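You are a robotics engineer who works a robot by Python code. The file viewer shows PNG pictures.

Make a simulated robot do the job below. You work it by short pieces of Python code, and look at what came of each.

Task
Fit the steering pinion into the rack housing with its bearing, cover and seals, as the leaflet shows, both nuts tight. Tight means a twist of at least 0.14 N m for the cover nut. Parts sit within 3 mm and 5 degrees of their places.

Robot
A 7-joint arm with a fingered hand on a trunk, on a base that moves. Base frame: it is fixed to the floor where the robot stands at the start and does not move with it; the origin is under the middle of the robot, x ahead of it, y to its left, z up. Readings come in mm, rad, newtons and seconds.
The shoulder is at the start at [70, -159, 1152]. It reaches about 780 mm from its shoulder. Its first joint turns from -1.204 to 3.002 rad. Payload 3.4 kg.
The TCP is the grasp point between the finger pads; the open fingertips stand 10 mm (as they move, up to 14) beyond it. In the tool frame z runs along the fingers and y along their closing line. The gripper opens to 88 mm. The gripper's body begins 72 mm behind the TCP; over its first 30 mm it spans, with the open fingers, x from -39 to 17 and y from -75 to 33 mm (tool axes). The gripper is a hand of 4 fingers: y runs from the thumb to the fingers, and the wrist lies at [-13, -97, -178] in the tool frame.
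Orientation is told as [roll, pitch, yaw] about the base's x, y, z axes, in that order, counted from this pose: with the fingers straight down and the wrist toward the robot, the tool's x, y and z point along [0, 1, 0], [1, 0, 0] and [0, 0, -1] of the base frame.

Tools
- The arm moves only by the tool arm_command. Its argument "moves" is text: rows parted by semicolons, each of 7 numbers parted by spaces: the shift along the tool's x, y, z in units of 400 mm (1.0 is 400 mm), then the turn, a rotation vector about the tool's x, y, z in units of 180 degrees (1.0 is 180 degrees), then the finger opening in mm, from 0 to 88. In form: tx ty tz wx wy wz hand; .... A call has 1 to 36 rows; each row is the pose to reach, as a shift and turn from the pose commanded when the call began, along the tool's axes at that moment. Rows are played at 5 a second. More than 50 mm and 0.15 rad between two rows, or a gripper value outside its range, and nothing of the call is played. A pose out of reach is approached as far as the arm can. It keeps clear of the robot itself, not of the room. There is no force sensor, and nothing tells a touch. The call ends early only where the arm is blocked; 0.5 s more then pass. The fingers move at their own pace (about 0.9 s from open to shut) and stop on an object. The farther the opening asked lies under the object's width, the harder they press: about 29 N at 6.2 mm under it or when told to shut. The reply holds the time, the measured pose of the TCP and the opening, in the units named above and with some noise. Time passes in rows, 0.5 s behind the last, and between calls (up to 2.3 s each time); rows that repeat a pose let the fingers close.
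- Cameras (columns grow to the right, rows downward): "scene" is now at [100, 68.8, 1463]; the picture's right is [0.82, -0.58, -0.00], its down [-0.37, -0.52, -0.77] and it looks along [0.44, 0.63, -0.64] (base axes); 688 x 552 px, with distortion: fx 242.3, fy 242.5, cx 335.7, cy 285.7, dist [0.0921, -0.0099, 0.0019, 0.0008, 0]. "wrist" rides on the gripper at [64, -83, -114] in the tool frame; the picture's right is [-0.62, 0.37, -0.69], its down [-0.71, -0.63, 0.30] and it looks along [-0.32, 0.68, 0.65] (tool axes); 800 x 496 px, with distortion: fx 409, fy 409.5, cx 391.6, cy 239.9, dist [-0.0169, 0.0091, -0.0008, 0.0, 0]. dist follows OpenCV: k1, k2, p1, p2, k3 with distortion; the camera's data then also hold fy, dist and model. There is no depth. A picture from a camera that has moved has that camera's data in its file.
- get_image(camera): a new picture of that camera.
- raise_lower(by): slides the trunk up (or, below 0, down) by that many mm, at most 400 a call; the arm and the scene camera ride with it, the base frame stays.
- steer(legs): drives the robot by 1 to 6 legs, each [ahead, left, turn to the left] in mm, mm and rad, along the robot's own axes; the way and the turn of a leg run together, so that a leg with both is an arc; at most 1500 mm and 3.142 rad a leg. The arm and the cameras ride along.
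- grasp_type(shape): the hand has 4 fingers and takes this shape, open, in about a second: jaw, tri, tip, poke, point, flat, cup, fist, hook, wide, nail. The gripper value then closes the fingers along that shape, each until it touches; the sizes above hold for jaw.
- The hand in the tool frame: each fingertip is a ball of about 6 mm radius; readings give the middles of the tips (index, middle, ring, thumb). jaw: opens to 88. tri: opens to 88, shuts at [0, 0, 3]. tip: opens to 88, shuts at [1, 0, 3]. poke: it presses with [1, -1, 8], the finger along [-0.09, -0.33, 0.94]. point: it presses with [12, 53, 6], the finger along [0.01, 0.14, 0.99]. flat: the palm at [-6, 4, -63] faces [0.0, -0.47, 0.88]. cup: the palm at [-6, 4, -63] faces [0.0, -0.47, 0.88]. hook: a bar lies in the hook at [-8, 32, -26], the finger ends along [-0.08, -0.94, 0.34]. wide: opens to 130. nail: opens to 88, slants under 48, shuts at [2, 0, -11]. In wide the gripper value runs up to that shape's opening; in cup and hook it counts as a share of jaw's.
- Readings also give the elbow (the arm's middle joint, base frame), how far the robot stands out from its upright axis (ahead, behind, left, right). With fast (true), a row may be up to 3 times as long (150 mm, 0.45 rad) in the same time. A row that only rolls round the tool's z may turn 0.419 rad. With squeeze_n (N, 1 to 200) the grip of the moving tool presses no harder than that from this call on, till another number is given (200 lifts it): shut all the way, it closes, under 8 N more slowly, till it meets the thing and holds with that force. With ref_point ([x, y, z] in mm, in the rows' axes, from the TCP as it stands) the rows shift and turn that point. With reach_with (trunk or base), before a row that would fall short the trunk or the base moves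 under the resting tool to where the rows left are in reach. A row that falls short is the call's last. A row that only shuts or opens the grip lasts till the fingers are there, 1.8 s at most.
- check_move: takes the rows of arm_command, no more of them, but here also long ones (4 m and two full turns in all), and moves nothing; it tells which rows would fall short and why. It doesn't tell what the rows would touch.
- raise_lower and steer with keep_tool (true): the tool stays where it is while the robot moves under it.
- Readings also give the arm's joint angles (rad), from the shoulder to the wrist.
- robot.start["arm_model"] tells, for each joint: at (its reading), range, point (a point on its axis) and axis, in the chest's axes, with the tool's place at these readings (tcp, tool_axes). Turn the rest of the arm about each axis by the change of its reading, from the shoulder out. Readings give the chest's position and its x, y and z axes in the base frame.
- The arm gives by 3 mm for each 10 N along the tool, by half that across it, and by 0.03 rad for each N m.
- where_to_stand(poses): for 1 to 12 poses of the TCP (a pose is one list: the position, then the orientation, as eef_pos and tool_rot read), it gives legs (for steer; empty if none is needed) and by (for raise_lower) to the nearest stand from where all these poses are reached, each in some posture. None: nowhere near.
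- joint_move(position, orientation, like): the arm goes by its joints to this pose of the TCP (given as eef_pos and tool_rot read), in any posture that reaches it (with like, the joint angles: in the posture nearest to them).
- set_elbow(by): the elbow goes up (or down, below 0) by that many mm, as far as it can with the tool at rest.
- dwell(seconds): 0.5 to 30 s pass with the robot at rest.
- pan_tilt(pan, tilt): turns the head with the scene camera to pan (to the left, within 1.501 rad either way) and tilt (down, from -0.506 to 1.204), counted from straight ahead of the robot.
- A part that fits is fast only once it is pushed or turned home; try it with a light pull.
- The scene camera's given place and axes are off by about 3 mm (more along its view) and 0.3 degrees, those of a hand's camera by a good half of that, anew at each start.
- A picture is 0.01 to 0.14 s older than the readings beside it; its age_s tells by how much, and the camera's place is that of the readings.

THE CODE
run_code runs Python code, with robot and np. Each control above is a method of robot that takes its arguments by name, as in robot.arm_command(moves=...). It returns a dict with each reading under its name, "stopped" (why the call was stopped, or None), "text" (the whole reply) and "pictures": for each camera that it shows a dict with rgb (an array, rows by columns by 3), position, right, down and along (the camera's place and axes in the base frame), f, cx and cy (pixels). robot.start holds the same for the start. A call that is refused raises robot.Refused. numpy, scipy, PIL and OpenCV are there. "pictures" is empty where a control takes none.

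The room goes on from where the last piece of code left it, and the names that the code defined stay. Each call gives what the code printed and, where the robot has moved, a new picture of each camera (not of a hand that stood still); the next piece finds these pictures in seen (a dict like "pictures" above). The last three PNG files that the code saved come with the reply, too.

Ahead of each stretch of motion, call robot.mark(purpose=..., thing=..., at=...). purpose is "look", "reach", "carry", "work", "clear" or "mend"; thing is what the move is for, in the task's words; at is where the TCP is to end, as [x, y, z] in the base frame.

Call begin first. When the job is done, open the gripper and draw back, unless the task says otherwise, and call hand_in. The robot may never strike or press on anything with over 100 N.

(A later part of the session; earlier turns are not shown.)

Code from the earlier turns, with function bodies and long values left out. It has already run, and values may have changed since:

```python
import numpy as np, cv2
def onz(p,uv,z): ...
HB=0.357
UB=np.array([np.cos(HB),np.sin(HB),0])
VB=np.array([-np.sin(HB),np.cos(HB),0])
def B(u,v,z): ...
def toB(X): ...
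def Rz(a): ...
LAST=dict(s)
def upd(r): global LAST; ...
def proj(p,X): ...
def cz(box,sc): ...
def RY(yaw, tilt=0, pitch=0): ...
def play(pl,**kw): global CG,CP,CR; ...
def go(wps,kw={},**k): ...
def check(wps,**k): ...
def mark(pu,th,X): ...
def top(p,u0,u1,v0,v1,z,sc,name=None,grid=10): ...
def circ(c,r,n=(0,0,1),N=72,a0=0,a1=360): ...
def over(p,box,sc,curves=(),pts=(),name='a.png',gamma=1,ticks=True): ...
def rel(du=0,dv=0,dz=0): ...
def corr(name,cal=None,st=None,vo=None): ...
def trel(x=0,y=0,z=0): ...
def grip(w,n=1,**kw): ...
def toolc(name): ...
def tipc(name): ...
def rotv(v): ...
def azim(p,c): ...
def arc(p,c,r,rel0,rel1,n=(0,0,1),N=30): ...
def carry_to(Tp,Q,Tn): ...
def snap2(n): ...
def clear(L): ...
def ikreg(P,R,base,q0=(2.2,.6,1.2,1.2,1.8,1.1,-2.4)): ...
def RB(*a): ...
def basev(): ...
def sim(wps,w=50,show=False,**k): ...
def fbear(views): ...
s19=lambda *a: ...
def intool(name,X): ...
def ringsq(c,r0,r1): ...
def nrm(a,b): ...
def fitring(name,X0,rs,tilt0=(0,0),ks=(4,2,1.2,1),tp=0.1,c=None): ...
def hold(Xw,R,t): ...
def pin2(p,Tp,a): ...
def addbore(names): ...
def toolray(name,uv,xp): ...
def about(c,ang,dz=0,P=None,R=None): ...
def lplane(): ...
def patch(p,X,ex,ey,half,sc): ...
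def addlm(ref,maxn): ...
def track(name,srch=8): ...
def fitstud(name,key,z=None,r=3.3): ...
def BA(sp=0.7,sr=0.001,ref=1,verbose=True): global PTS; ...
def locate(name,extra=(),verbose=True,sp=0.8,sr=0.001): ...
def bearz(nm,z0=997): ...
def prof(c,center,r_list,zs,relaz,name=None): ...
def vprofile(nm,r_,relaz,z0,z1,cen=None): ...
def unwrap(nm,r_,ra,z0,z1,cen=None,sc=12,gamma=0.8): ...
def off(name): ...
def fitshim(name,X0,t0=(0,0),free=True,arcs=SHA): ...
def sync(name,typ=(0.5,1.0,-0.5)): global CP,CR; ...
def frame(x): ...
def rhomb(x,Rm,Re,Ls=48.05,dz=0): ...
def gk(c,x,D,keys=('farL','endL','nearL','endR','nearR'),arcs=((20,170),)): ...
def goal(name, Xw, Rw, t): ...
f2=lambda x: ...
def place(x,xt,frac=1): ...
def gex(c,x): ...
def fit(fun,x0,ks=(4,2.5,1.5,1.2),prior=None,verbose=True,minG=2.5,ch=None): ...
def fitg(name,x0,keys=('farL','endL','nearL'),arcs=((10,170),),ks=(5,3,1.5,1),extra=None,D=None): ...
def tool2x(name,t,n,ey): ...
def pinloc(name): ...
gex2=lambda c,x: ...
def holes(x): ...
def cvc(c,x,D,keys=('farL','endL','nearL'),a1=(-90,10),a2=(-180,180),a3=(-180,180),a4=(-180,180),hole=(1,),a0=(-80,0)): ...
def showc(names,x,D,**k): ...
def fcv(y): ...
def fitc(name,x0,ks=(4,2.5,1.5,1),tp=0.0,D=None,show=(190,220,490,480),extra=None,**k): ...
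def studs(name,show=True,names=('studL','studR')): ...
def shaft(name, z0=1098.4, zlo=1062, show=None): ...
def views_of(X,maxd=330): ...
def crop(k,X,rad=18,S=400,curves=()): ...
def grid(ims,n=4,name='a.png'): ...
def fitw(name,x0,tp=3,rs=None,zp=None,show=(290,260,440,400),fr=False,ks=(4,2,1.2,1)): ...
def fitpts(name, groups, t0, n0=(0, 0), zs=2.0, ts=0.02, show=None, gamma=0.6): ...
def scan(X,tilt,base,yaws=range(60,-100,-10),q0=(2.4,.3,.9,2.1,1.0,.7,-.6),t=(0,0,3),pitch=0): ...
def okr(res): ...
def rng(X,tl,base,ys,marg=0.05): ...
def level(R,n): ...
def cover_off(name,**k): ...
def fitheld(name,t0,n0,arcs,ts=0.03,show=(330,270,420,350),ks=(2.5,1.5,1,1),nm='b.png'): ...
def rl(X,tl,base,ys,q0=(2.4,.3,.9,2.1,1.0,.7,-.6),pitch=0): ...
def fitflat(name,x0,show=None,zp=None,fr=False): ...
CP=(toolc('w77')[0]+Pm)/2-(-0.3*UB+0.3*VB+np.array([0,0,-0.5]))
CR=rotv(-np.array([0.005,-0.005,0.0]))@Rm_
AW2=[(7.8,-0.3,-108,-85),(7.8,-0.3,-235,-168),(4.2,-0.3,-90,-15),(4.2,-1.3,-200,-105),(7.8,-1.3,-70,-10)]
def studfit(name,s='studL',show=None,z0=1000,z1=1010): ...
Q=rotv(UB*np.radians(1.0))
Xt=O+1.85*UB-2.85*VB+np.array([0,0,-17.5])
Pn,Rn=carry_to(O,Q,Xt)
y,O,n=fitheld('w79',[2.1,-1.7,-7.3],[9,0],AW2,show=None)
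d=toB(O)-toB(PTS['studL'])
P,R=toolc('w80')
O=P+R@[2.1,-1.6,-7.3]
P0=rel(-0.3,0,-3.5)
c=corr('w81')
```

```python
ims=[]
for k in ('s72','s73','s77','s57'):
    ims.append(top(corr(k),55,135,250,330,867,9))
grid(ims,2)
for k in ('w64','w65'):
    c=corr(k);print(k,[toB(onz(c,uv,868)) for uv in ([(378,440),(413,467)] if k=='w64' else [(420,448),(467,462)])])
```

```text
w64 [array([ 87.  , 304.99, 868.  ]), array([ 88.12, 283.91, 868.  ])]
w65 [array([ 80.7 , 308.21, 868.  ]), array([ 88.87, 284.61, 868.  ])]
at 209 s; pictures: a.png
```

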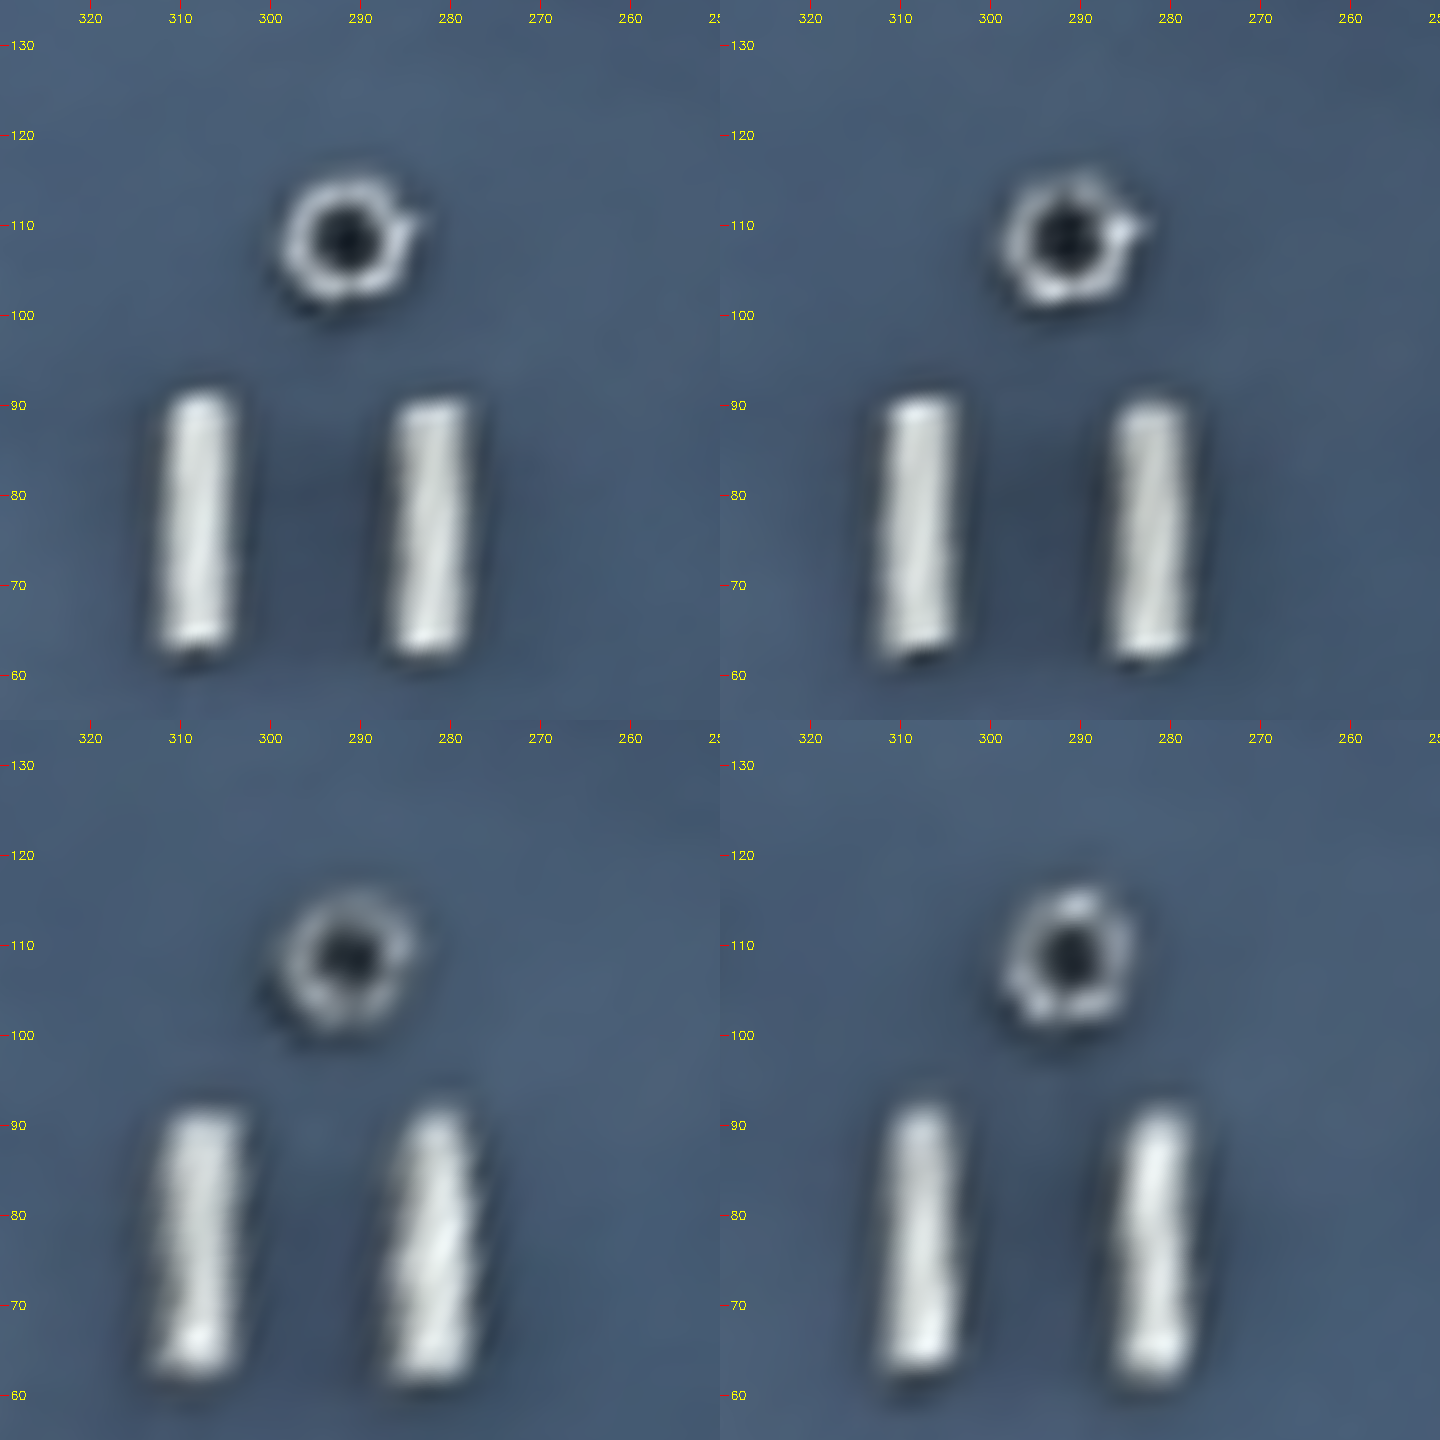

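```python
TT=np.array([0,0,3.0])
Rn1=RY(68,12)
Pg=hold(B(108.3,291.3,867.2),Rn1,TT)-(1.0*UB+1.0*VB)
wp=[(B(122,668,1125),RY(0,-6),50),(B(150,550,1128),RY(10,0),30),(B(165,400,1030),RY(42,8),24),(Pg+[0,0,65]+8*UB+10*VB,Rn1,22),(Pg+[0,0,28],Rn1,22)]
check(wp+[(Pg,)],step=40,blend=[22,50,50,20,5]);sim(wp,step=40,blend=[22,50,50,20])
```

```text
17 rows: would fall short: row 11, 12, 13, 14, 15, 16, 17 (row 11: joint 7 at its end (1 is at the shoulder); short by 14.0 mm and 0.052 rad; another posture of the arm reaches the last pose; with reach_with the robot looks for a place from which the rows are in reach)
fingertips at the last pose, as now bent (base frame): [[512.0, 391.0, 881.0], [526.0, 370.0, 907.0], [541.0, 366.0, 912.0], [513.0, 354.0, 882.0]]
min clear arm(leaf,obj) hand(leaf,obj) armz [241 102 122  12 156] ikerr 166 q [ 2.03 -0.11 -0.82  1.9   1.38 -1.47 -2.65]
at 209 s; pictures: scene, wrist
```

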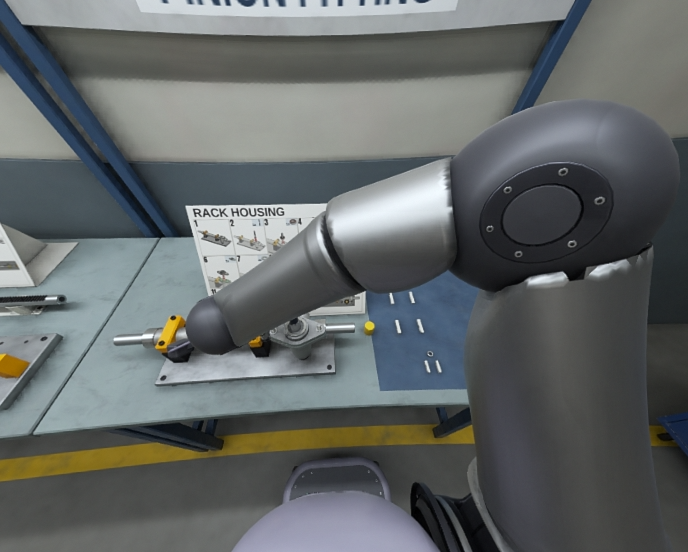

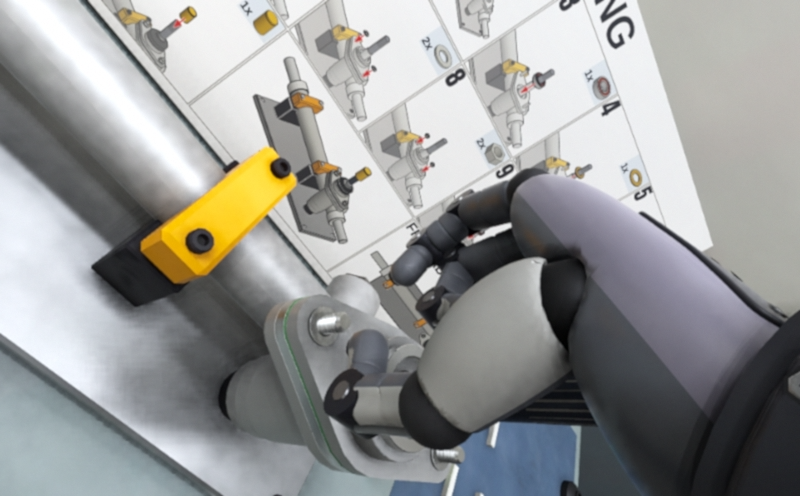

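```python
Rn1=RY(-48,12)
Pg=hold(B(108.3,291.3,867.2),Rn1,TT)-(1.0*UB+1.0*VB)
wp=[(B(122,668,1125),RY(0,-6),50),(B(155,550,1128),RY(-8,0),30),(B(185,390,1030),RY(-25,10),24),(Pg+[0,0,65]+20*UB,Rn1,22),(Pg+[0,0,28],Rn1,22)]
check(wp+[(Pg,)],step=40,blend=[22,50,50,20,5]);sim(wp,step=40,blend=[22,50,50,20],show=True)
b=basev()
for nm,X,tl in (('R',(118.5,560.6,1005),12),('L',(119,656.85,1005),-25)):
    r=scan(X,tl,b,range(75,-90,-15),q0=LAST['joint angles']);print(nm)
    for y in sorted(r): print('   ',y,r[y][0],round(r[y][1]*300))
```

```text
18 rows: would fall short: row 15, 16, 17 (row 15: joint 4 at its end (1 is at the shoulder); short by 28.0 mm and 0.07 rad; another posture of the arm reaches the last pose; with reach_with the robot looks for a place from which the rows are in reach)
fingertips at the last pose, as now bent (base frame): [[527.0, 364.0, 881.0], [501.0, 361.0, 907.0], [491.0, 348.0, 911.0], [493.0, 380.0, 882.0]]
[ 121.25  658.21 1040.6 ] (305, 103, 159, 13, 239, 0) [ 2.54 -0.05  1.08  1.99  1.73  1.07 -1.3 ]
[ 121.48  661.21 1066.46] (318, 124, 168, 19, 239, 0) [ 2.57 -0.02  1.12  1.96  1.79  1.11 -1.37]
[ 121.84  665.66 1105.26] (337, 157, 183, 44, 239, 0) [ 2.6   0.02  1.17  1.89  1.87  1.18 -1.48]
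[ 129.62  640.77 1125.69] (341, 167, 186, 29, 239, 0) [ 2.63  0.12  1.16  1.92  1.88  1.2  -1.51]
[ 140.13  603.17 1126.65] (332, 161, 180, 13, 239, 0) [ 2.65  0.24  1.1   2.01  1.84  1.18 -1.5 ]
[ 150.18  565.57 1124.39] (323, 159, 173, 32, 239, 0) [ 2.66  0.36  1.04  2.09  1.79  1.16 -1.5 ]
[ 158.63  529.18 1113.35] (311, 157, 161, 62, 239, 0) [ 2.67  0.47  0.96  2.16  1.72  1.13 -1.46]
[ 165.21  495.57 1094.66] (297, 154, 147, 84, 239, 0) [ 2.68  0.57  0.87  2.24  1.62  1.1  -1.4 ]
[ 171.37  462.68 1074.52] (282, 156, 132, 93, 239, 0) [ 2.68  0.66  0.76  2.29  1.51  1.07 -1.34]
[ 177.52  429.79 1054.37] (268, 165, 118, 102, 239, 0) [ 2.68  0.76  0.66  2.33  1.39  1.05 -1.3 ]
[ 178.85  397.54 1032.55] (259, 179, 114, 119, 239, 0) [ 2.69  0.88  0.54  2.37  1.27  1.04 -1.25]
[ 171.22  367.79 1008.58] (257, 190, 124, 127, 239, 0) [ 2.7   0.97  0.44  2.41  1.14  1.08 -1.16]
[156.71 341.3  983.85] (260, 202, 142, 118, 239, 0) [ 2.71  1.06  0.33  2.47  1.01  1.14 -1.07]
[141.53 315.18 959.1 ] (264, 216, 163, 116, 218, 0) [ 2.74  1.18  0.2   2.5   0.88  1.22 -1.  ]
[125.41 292.51 932.17] (264, 231, 181, 119, 190, 4) [ 2.78  1.27  0.04  2.51  0.75  1.27 -0.93]
[113.03 289.88 909.59] (262, 238, 184, 125, 167, 8) [ 2.73  1.29 -0.02  2.51  0.64  1.25 -0.88]
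[106.84 289.88 898.13] (260, 241, 186, 129, 155, 10) [ 2.68  1.3  -0.03  2.51  0.58  1.25 -0.86]
min clear arm(leaf,obj) hand(leaf,obj) armz [257 103 114  13 155] ikerr 10 q [ 2.68  1.3  -0.03  2.51  0.58  1.25 -0.86]
R
    -75 [ 2.52 -0.08  0.93  2.03  2.04  1.33 -0.16] 0
    -60 [ 2.56 -0.02  0.94  2.15  1.87  1.23 -0.27] 0
    -45 [ 2.58  0.06  0.92  2.26  1.69  1.12 -0.39] 0
    -30 [ 2.6   0.15  0.88  2.36  1.5   1.01 -0.52] 0
    -15 [ 2.62  0.25  0.82  2.42  1.31  0.88 -0.68] 0
    0 [ 2.62  0.35  0.74  2.45  1.16  0.71 -0.88] 0
    15 [ 2.63  0.43  0.66  2.43  1.08  0.51 -1.14] 0
    30 [ 2.67  0.41  0.54  2.38  1.12  0.23 -1.43] 0
    45 [ 2.75  0.21  0.37  2.3   1.18 -0.18 -1.64] 0
    60 [ 2.74  0.09  0.28  2.19  1.03 -0.47 -1.68] 0
    75 [ 2.68  0.05  0.26  2.07  0.87 -0.68 -1.74] 0
L
    -75 [ 2.03 -0.38  1.03  1.09  2.25  1.98 -0.77] 0
    -60 [ 2.06 -0.37  1.09  1.21  2.09  1.93 -0.92] 0
    -45 [ 2.13 -0.36  1.09  1.35  2.    1.83 -1.07] 0
    -30 [ 2.24 -0.35  1.08  1.5   1.94  1.67 -1.22] 0
    -15 [ 2.35 -0.33  1.07  1.65  1.88  1.49 -1.34] 0
    0 [ 2.46 -0.3   1.06  1.8   1.8   1.3  -1.45] 0
    15 [ 2.56 -0.26  1.03  1.94  1.7   1.08 -1.54] 0
    30 [ 2.64 -0.21  0.99  2.07  1.55  0.86 -1.61] 0
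    45 [ 2.68 -0.15  0.94  2.17  1.33  0.66 -1.64] 0
    60 [ 2.68 -0.07  0.87  2.23  1.06  0.49 -1.66] 0
    75 [ 2.63  0.03  0.82  2.25  0.78  0.34 -1.72] 0
at 209 s; pictures: scene, wrist
```

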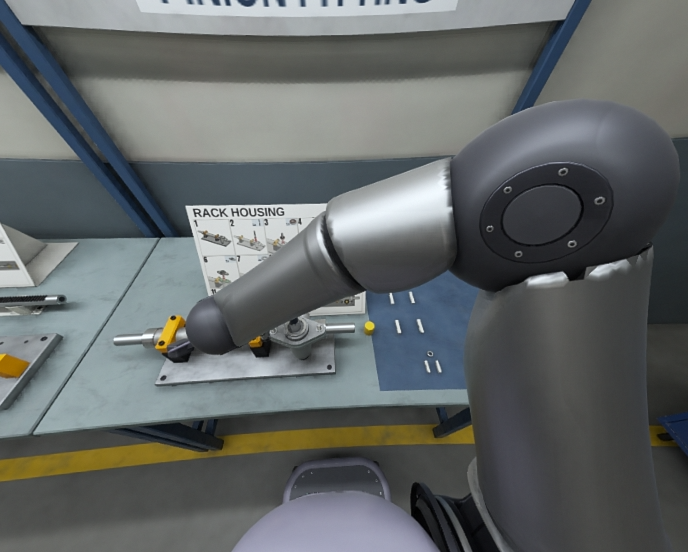

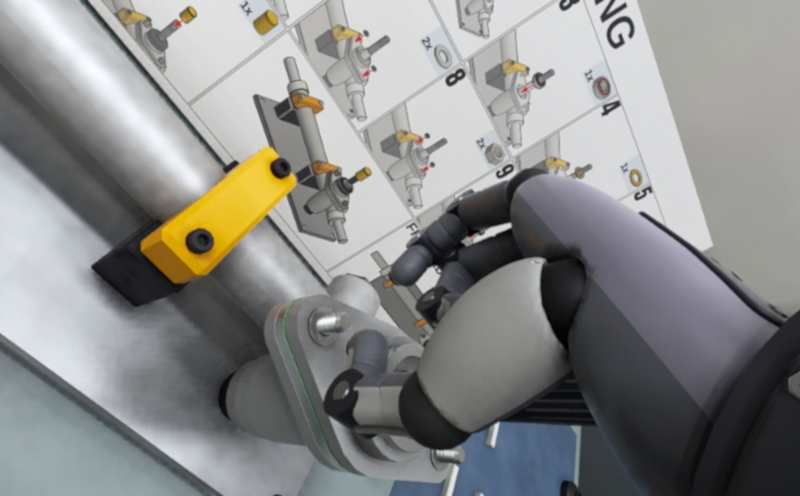

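```python
ims=[top(corr(k),190,235,67,112,867,14) for k in ('s72','s77','s57','s19')]
grid(ims,2)
Rn2=RY(-35,12)
Pg=hold(B(212.3,89.3,867.2),Rn2,TT)-(1.0*UB+1.0*VB)
wp=[(B(122,668,1127),RY(0,-6),50),(B(160,550,1130),RY(-8,0),30),(B(215,300,1030),RY(-25,10),24),(Pg+[0,0,70]+30*VB,Rn2,22),(Pg+[0,0,28],Rn2,22)]
check(wp+[(Pg,)],step=44,blend=[22,50,50,30,5]);sim(wp,step=44,blend=[22,50,50,30])
```

```text
20 rows: every row is in reach
fingertips at the last pose, as now bent (base frame): [[696.0, 215.0, 883.0], [672.0, 206.0, 908.0], [665.0, 192.0, 913.0], [660.0, 223.0, 883.0]]
min clear arm(leaf,obj) hand(leaf,obj) armz [255 104 117  13 155] ikerr 0 q [ 2.81  1.89  0.31  1.72  0.97  0.97 -2.32]
at 209 s; pictures: scene, wrist, a.png
```

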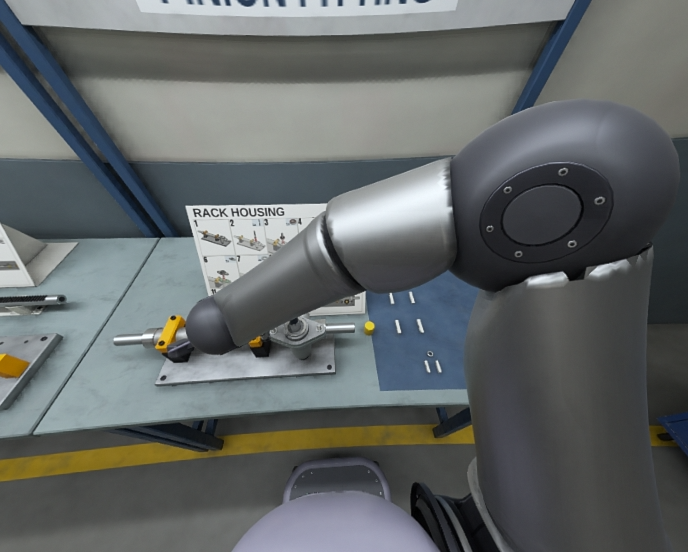

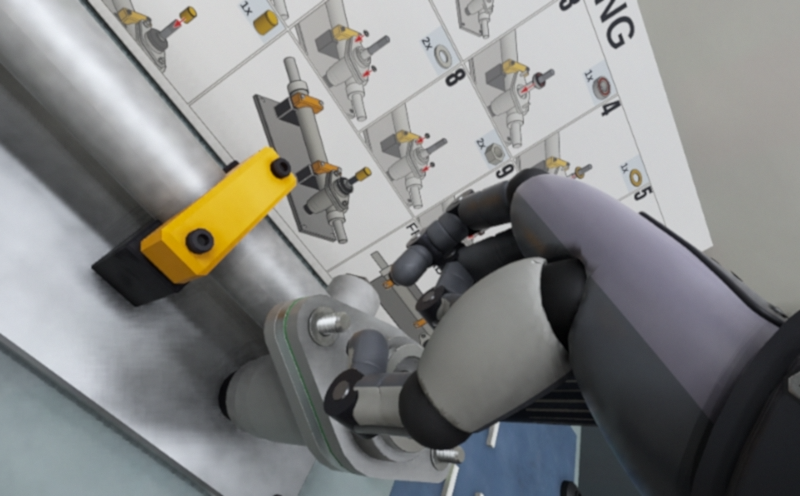

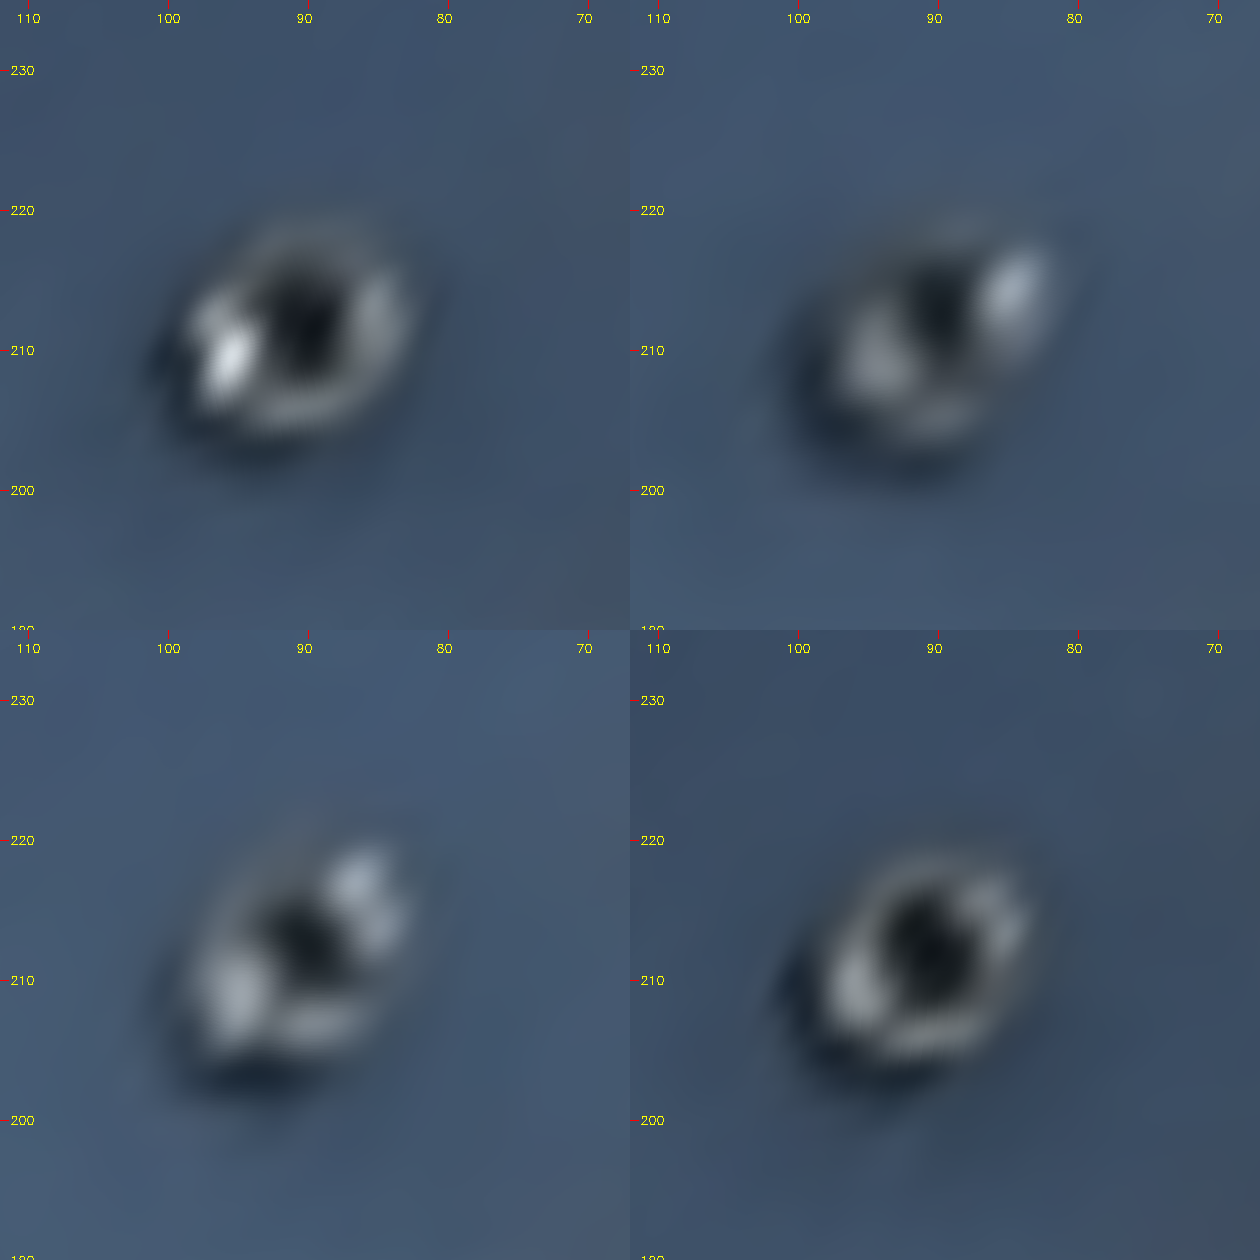

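```python
mark('reach','nut',Pg)
upd(robot.grasp_type(shape='tip'));CG=88
wp=[(B(122,668,1127),RY(0,-6),60),(B(160,550,1130),RY(-8,0),40),(B(215,300,1030),RY(-25,10),30),(Pg+[0,0,70]+30*VB-15*UB,Rn2,28),(Pg+[0,0,26]-Rn2[:,1]*10,Rn2,28)]
go(wp,step=44,blend=[22,50,50,30])
print(LAST['fingertips'])
snap2('82');print('off',toB(toolc('w82')[0])-toB(CP))
over(corr('w82'),(290,250,420,380),9,[circ(B(212.3,89.8,867.5),6.5)],gamma=0.7);
```

```text
t 214.7 tcp [202.47  94.72 898.2 ] meas-cmd [-0.28  1.19  2.07] rot [-0.0002, -0.0072, 0.0039] w 28.4 q [2.592, 1.831, 0.454, 1.785, 0.984, 0.909, -2.238] chest z 1158.1
[[0.1, 19.8, 3.1], [-7.1, -2.3, -39.8], [-21.1, -5.8, -47.1], [-0.3, -21.7, 3.1]]
off [-0.27  1.34  1.5 ]
at 215 s; pictures: scene, wrist, a.png
```

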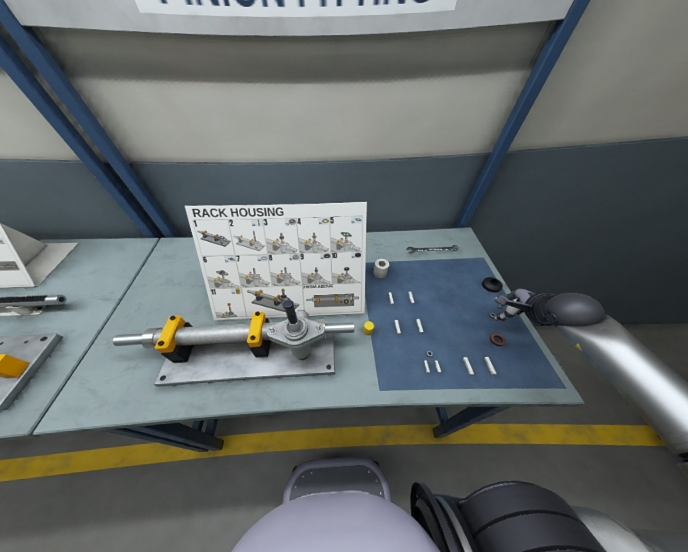

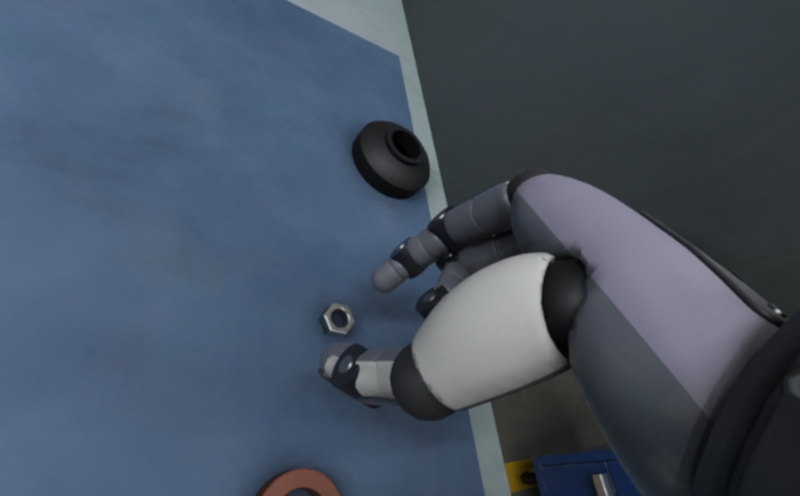

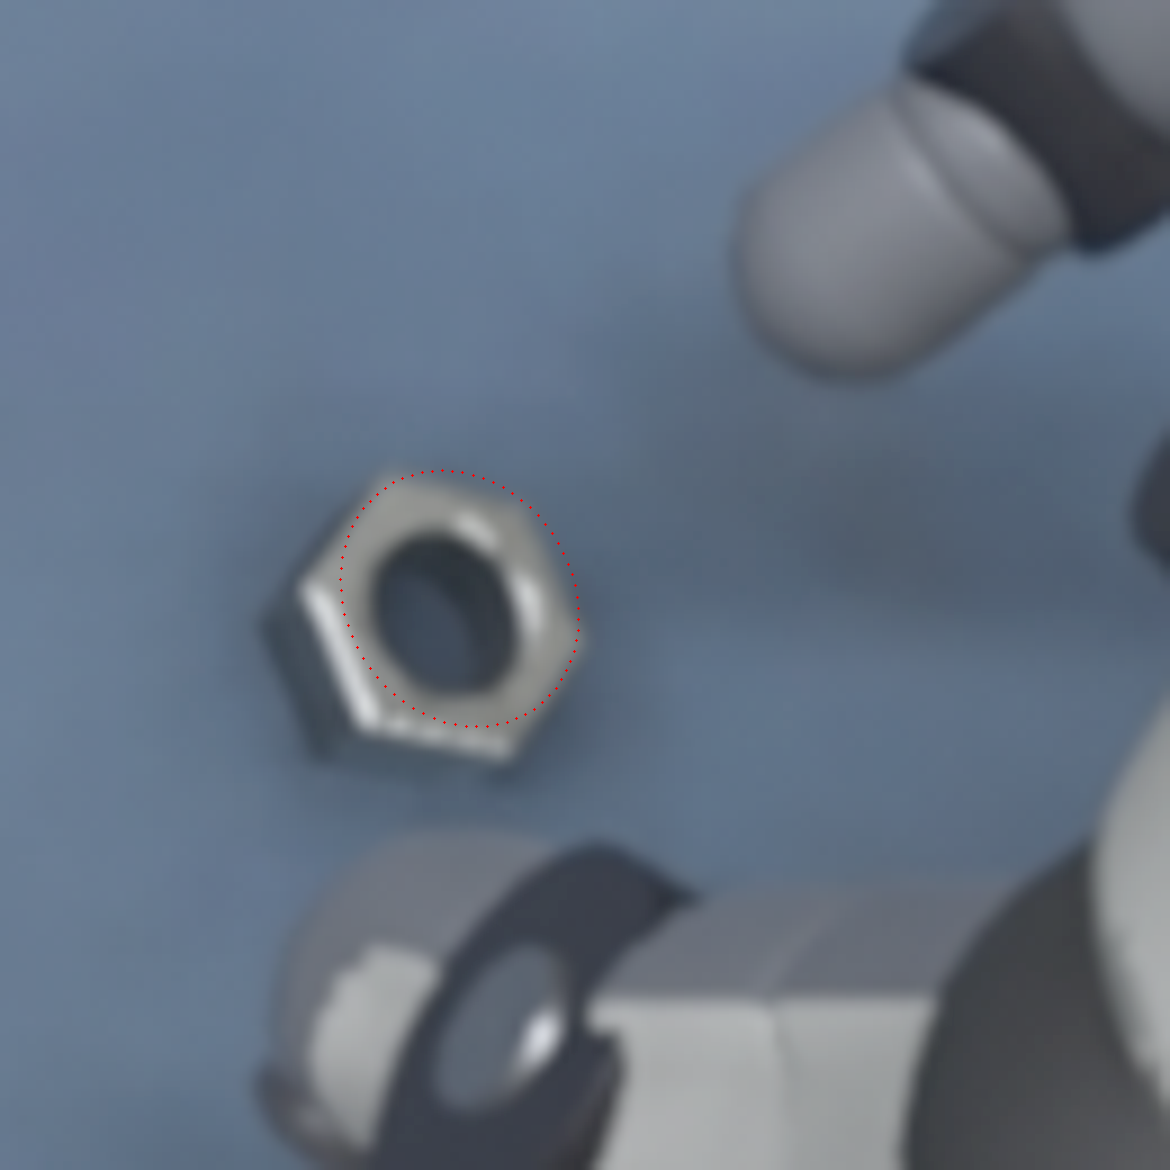

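```python
def hexe(O,psi,n=(0,0,1),af=13.0,dz=0,N=10,m=0.12):
    # six edges; edge k has outward normal at azimuth psi+60k (deg, from u)
    n=np.array(n,float);e1=UB-n*(UB@n);e1/=np.linalg.norm(e1);e2=np.cross(n,e1);out=[]
    for k in range(6):
        a=np.radians(psi+60*k);d=np.cos(a)*e1+np.sin(a)*e2;t=np.cross(n,d);s=np.linspace(-1+2*m,1-2*m,N)[:,None]*af/2*np.tan(np.pi/6)
        out.append(O+n*dz+d*af/2+s*t)
    return out
c=corr('w82');z_=cz((290,250),9)
V=[toB(onz(c,z_(*p),867.5)) for p in [(388,468),(525,500),(585,635),(512,762),(365,728),(300,588)]];V=np.array(V);print(V,V.mean(0))
d=V-V.mean(0);ang=np.degrees(np.arctan2(d[:,1],d[:,0]));print(ang,np.linalg.norm(d,axis=1))
psi0=np.degrees(np.angle(np.exp(6j*np.radians(ang+30)).mean()))/6;print(psi0)
def fnut(y,c=c):
    O=B(y[0],y[1],861+y[4]);L=[(c,e,0) for e in hexe(O,y[2],af=y[3])]+[(c,arc(c,O,y[5],-180,180,N=40),0)]
    az=azim(c,O)
    for k,e in enumerate(hexe(O,y[2],af=y[3],dz=-y[4])):
        if np.cos(np.radians(y[2]+60*k-az))>0.7: L.append((c,e,0))
    return L
y=fit(fnut,[*V.mean(0)[:2],psi0,13,6.5,4.0],ks=(2,1.5,1,1))
over(c,(310,290,370,345),20,[q[1] for q in fnut(y)],gamma=0.7)
P,R=toolc('w82');print(R.T@(B(y[0],y[1],861+y[4])-P))
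```

```text
[[218.63  93.34 867.5 ]
 [217.6   85.8  867.5 ]
 [210.76  83.03 867.5 ]
 [204.13  87.71 867.5 ]
 [205.45  95.44 867.5 ]
 [212.13  98.43 867.5 ]] [211.45  90.63 867.5 ]
[  20.69  -38.12  -95.2  -158.29  141.25   85.01] [7.68 7.82 7.62 7.88 7.7  7.83]
-7.447789660716526
fit [211.57, 90.35, -8.5, 13.1, 5.65, 4.22] n [(7, 10), (10, 10), (10, 10), (10, 10), (10, 10), (6, 10), (39, 40), (10, 10)] med 0.13 sd [0.06, 0.07, 0.96, 0.08, 0.15, 0.04]
[-5.15  9.84 30.65]
at 215 s; pictures: a.png
```

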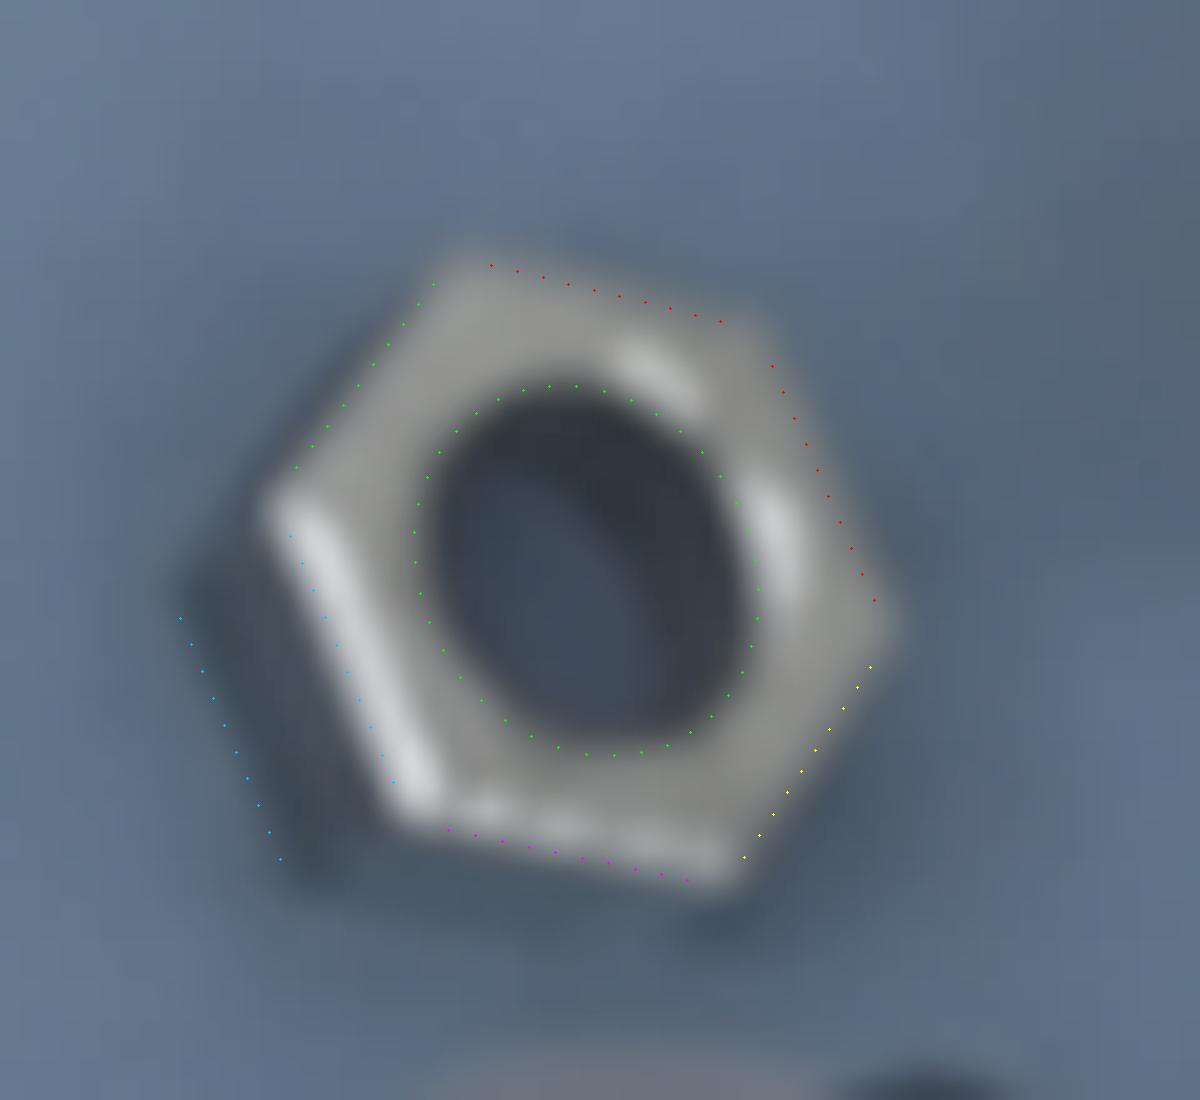

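```python
Xn=B(211.45,90.6,867.0)
for yw in (-8,-68):
    Rn2=RY(yw,12);Pg=hold(Xn,Rn2,np.array([0,-0.6,3.0]))-off('w82')
    wp=[(Pg+[0,0,12],Rn2,24),(Pg,Rn2,22)]
    check(wp,step=[14,6],blend=4);sim(wp,step=[14,6],blend=4)
```

```text
8 rows: would fall short: row 6, 7, 8 (row 6: joint 7 at its end (1 is at the shoulder); short by 8.0 mm and 0.052 rad; another posture of the arm reaches the last pose; with reach_with the robot looks for a place from which the rows are in reach)
fingertips at the last pose, as now bent (base frame): [[699.0, 226.0, 867.0], [680.0, 205.0, 907.0], [680.0, 190.0, 911.0], [659.0, 217.0, 866.0]]
min clear arm(leaf,obj) hand(leaf,obj) armz [347 241 282 162 130] ikerr 26 q [ 2.81  1.87  0.26  1.54  1.38  0.81 -3.  ]
9 rows: every row is in reach
fingertips at the last pose, as now bent (base frame): [[693.0, 206.0, 867.0], [666.0, 212.0, 907.0], [652.0, 204.0, 911.0], [666.0, 236.0, 867.0]]
min clear arm(leaf,obj) hand(leaf,obj) armz [277 176 238 121 127] ikerr 0 q [ 2.4   1.29  0.19  1.77  0.85  0.9  -1.07]
at 215 s; pictures: scene, wrist
```

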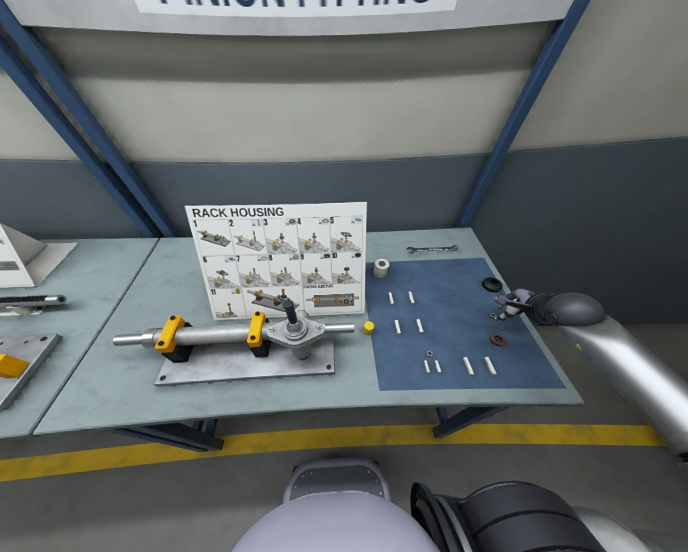

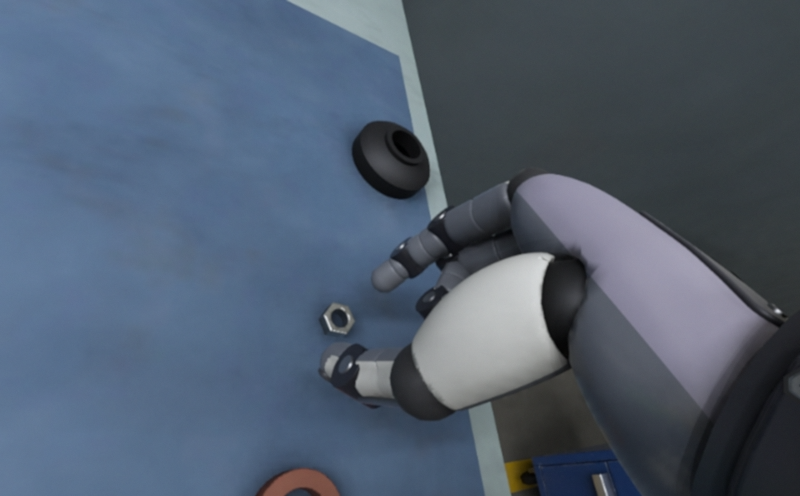

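```python
mark('reach','nut',Pg)
go([(Pg+[0,0,7],Rn2,24)],step=10)
print(LAST['fingertips'])
snap2('83');print('off',toB(toolc('w83')[0])-toB(CP))
def fitnut(name,X0,psi,ks=(0,1,2,3,4,5),bore=(-180,180),n=(0,0,1),show=True,kk=(3,2,1.2,1),gamma=0.7,nm='a.png',freez=False):
    # ks: edges by their azimuth relative to the tool's y (0 = index side, 1 = +60 deg ccw ...)
    c=corr(name);P,R=toolc(name)
    def f(y):
        O=B(y[0],y[1],y[3] if freez else X0[2]);E=hexe(O,y[2],n)
        return [(c,E[k],0) for k in ks]+([(c,arc(c,O,4.15,*bore,n,N=40),0)] if bore else [])
    y=fit(f,[X0[0],X0[1],psi]+([X0[2]] if freez else []),ks=kk);O=B(y[0],y[1],y[3] if freez else X0[2]);print('in tool',R.T@(O-P))
    if show:
        uv=proj(c,O)[0].round().astype(int);over(c,(uv[0]-55,uv[1]-55,uv[0]+55,uv[1]+55),10,[q[1] for q in f(y)]+tipc(name),gamma=gamma,name=nm)
    return y
y=fitnut('w83',[211.45,90.6,867.3],-68,ks=(0,1,4,5),bore=(60,300))
```

```text
t 216.8 tcp [211.17  90.3  875.8 ] meas-cmd [-0.2   1.83  0.36] rot [0.0036, -0.0083, -0.0032] w 25.1 q [2.405, 1.353, 0.258, 1.785, 0.836, 0.967, -1.129] chest z 1157.6
[[-0.2, 18.7, 2.4], [-7.1, -2.3, -39.8], [-21.1, -5.8, -47.1], [-1.0, -19.0, 2.2]]
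off [ 1.23  1.22 -0.09]
fit [211.13, 90.64, -62.89] n [(6, 10), (5, 10), (4, 10), (6, 10), (27, 40)] med 0.23 sd [0.05, 0.06, 2.19]
in tool [-2.73 -1.45  7.64]
at 217 s; pictures: scene, wrist, a.png
```

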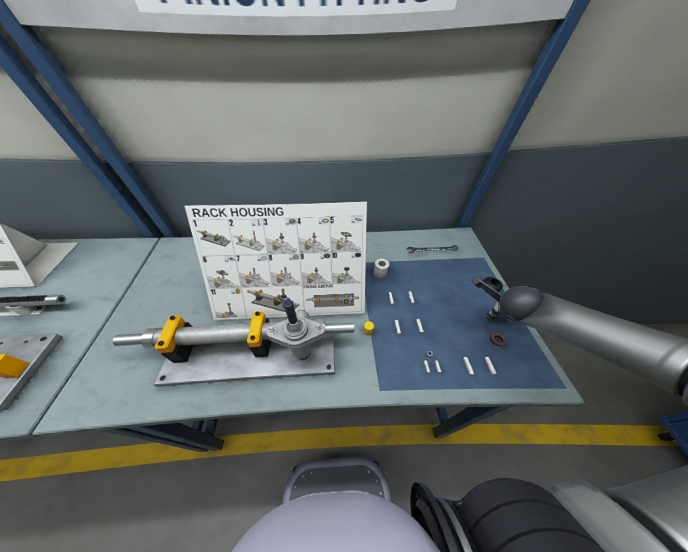

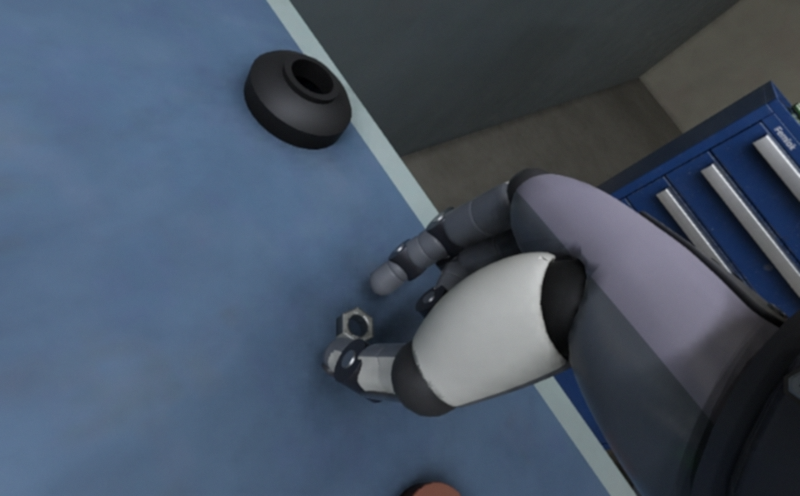

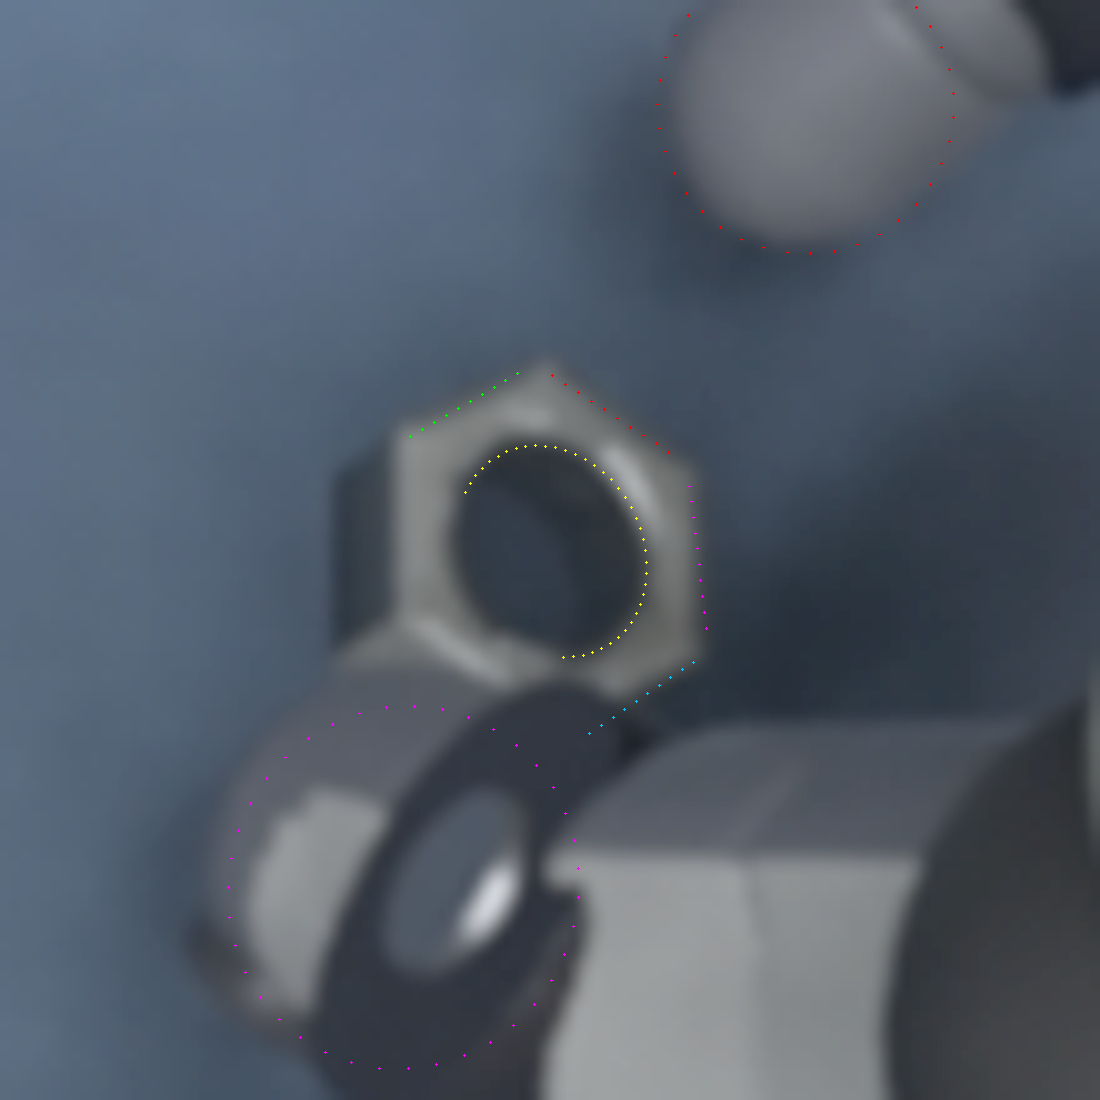

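```python
P1=trel(-2.55,-1.05,5.75);Rn=Rz(np.radians(1.0))@CR
play([(P1+[0,0,3],Rn,22),(P1,Rn,20),(P1,Rn,20)])
snap2('84');print(LAST['fingertips'])
grip(0,squeeze_n=9)
print(LAST['fingertips'])
snap2('85')
grid([over(corr(k),(310,250,430,390),6.5,tipc(k),name=None,gamma=0.7) for k in ('w84','w85')],2)
```

```text
t 217.9 tcp [211.01  89.29 870.  ] meas-cmd [1.24 0.33 0.72] rot [0.0058, -0.0091, -0.0046] w 18.2 q [2.396, 1.358, 0.253, 1.784, 0.822, 0.946, -1.133] chest z 1157.6
[[-0.2, 16.5, 2.9], [-7.5, -3.3, -39.0], [-20.5, -7.7, -46.3], [-0.4, -16.5, 3.0]]
t 219.4 tcp [209.63  89.59 873.8 ] meas-cmd [-0.14  0.64  4.52] rot [0.0051, -0.0097, -0.0026] w 7.2 q [2.403, 1.361, 0.253, 1.785, 0.824, 0.949, -1.14] chest z 1156.8
[[1.4, 6.3, 2.4], [-6.9, -3.6, -44.4], [-20.6, -6.2, -51.0], [1.2, -6.0, 0.3]]
at 219 s; pictures: scene, wrist, a.png
```

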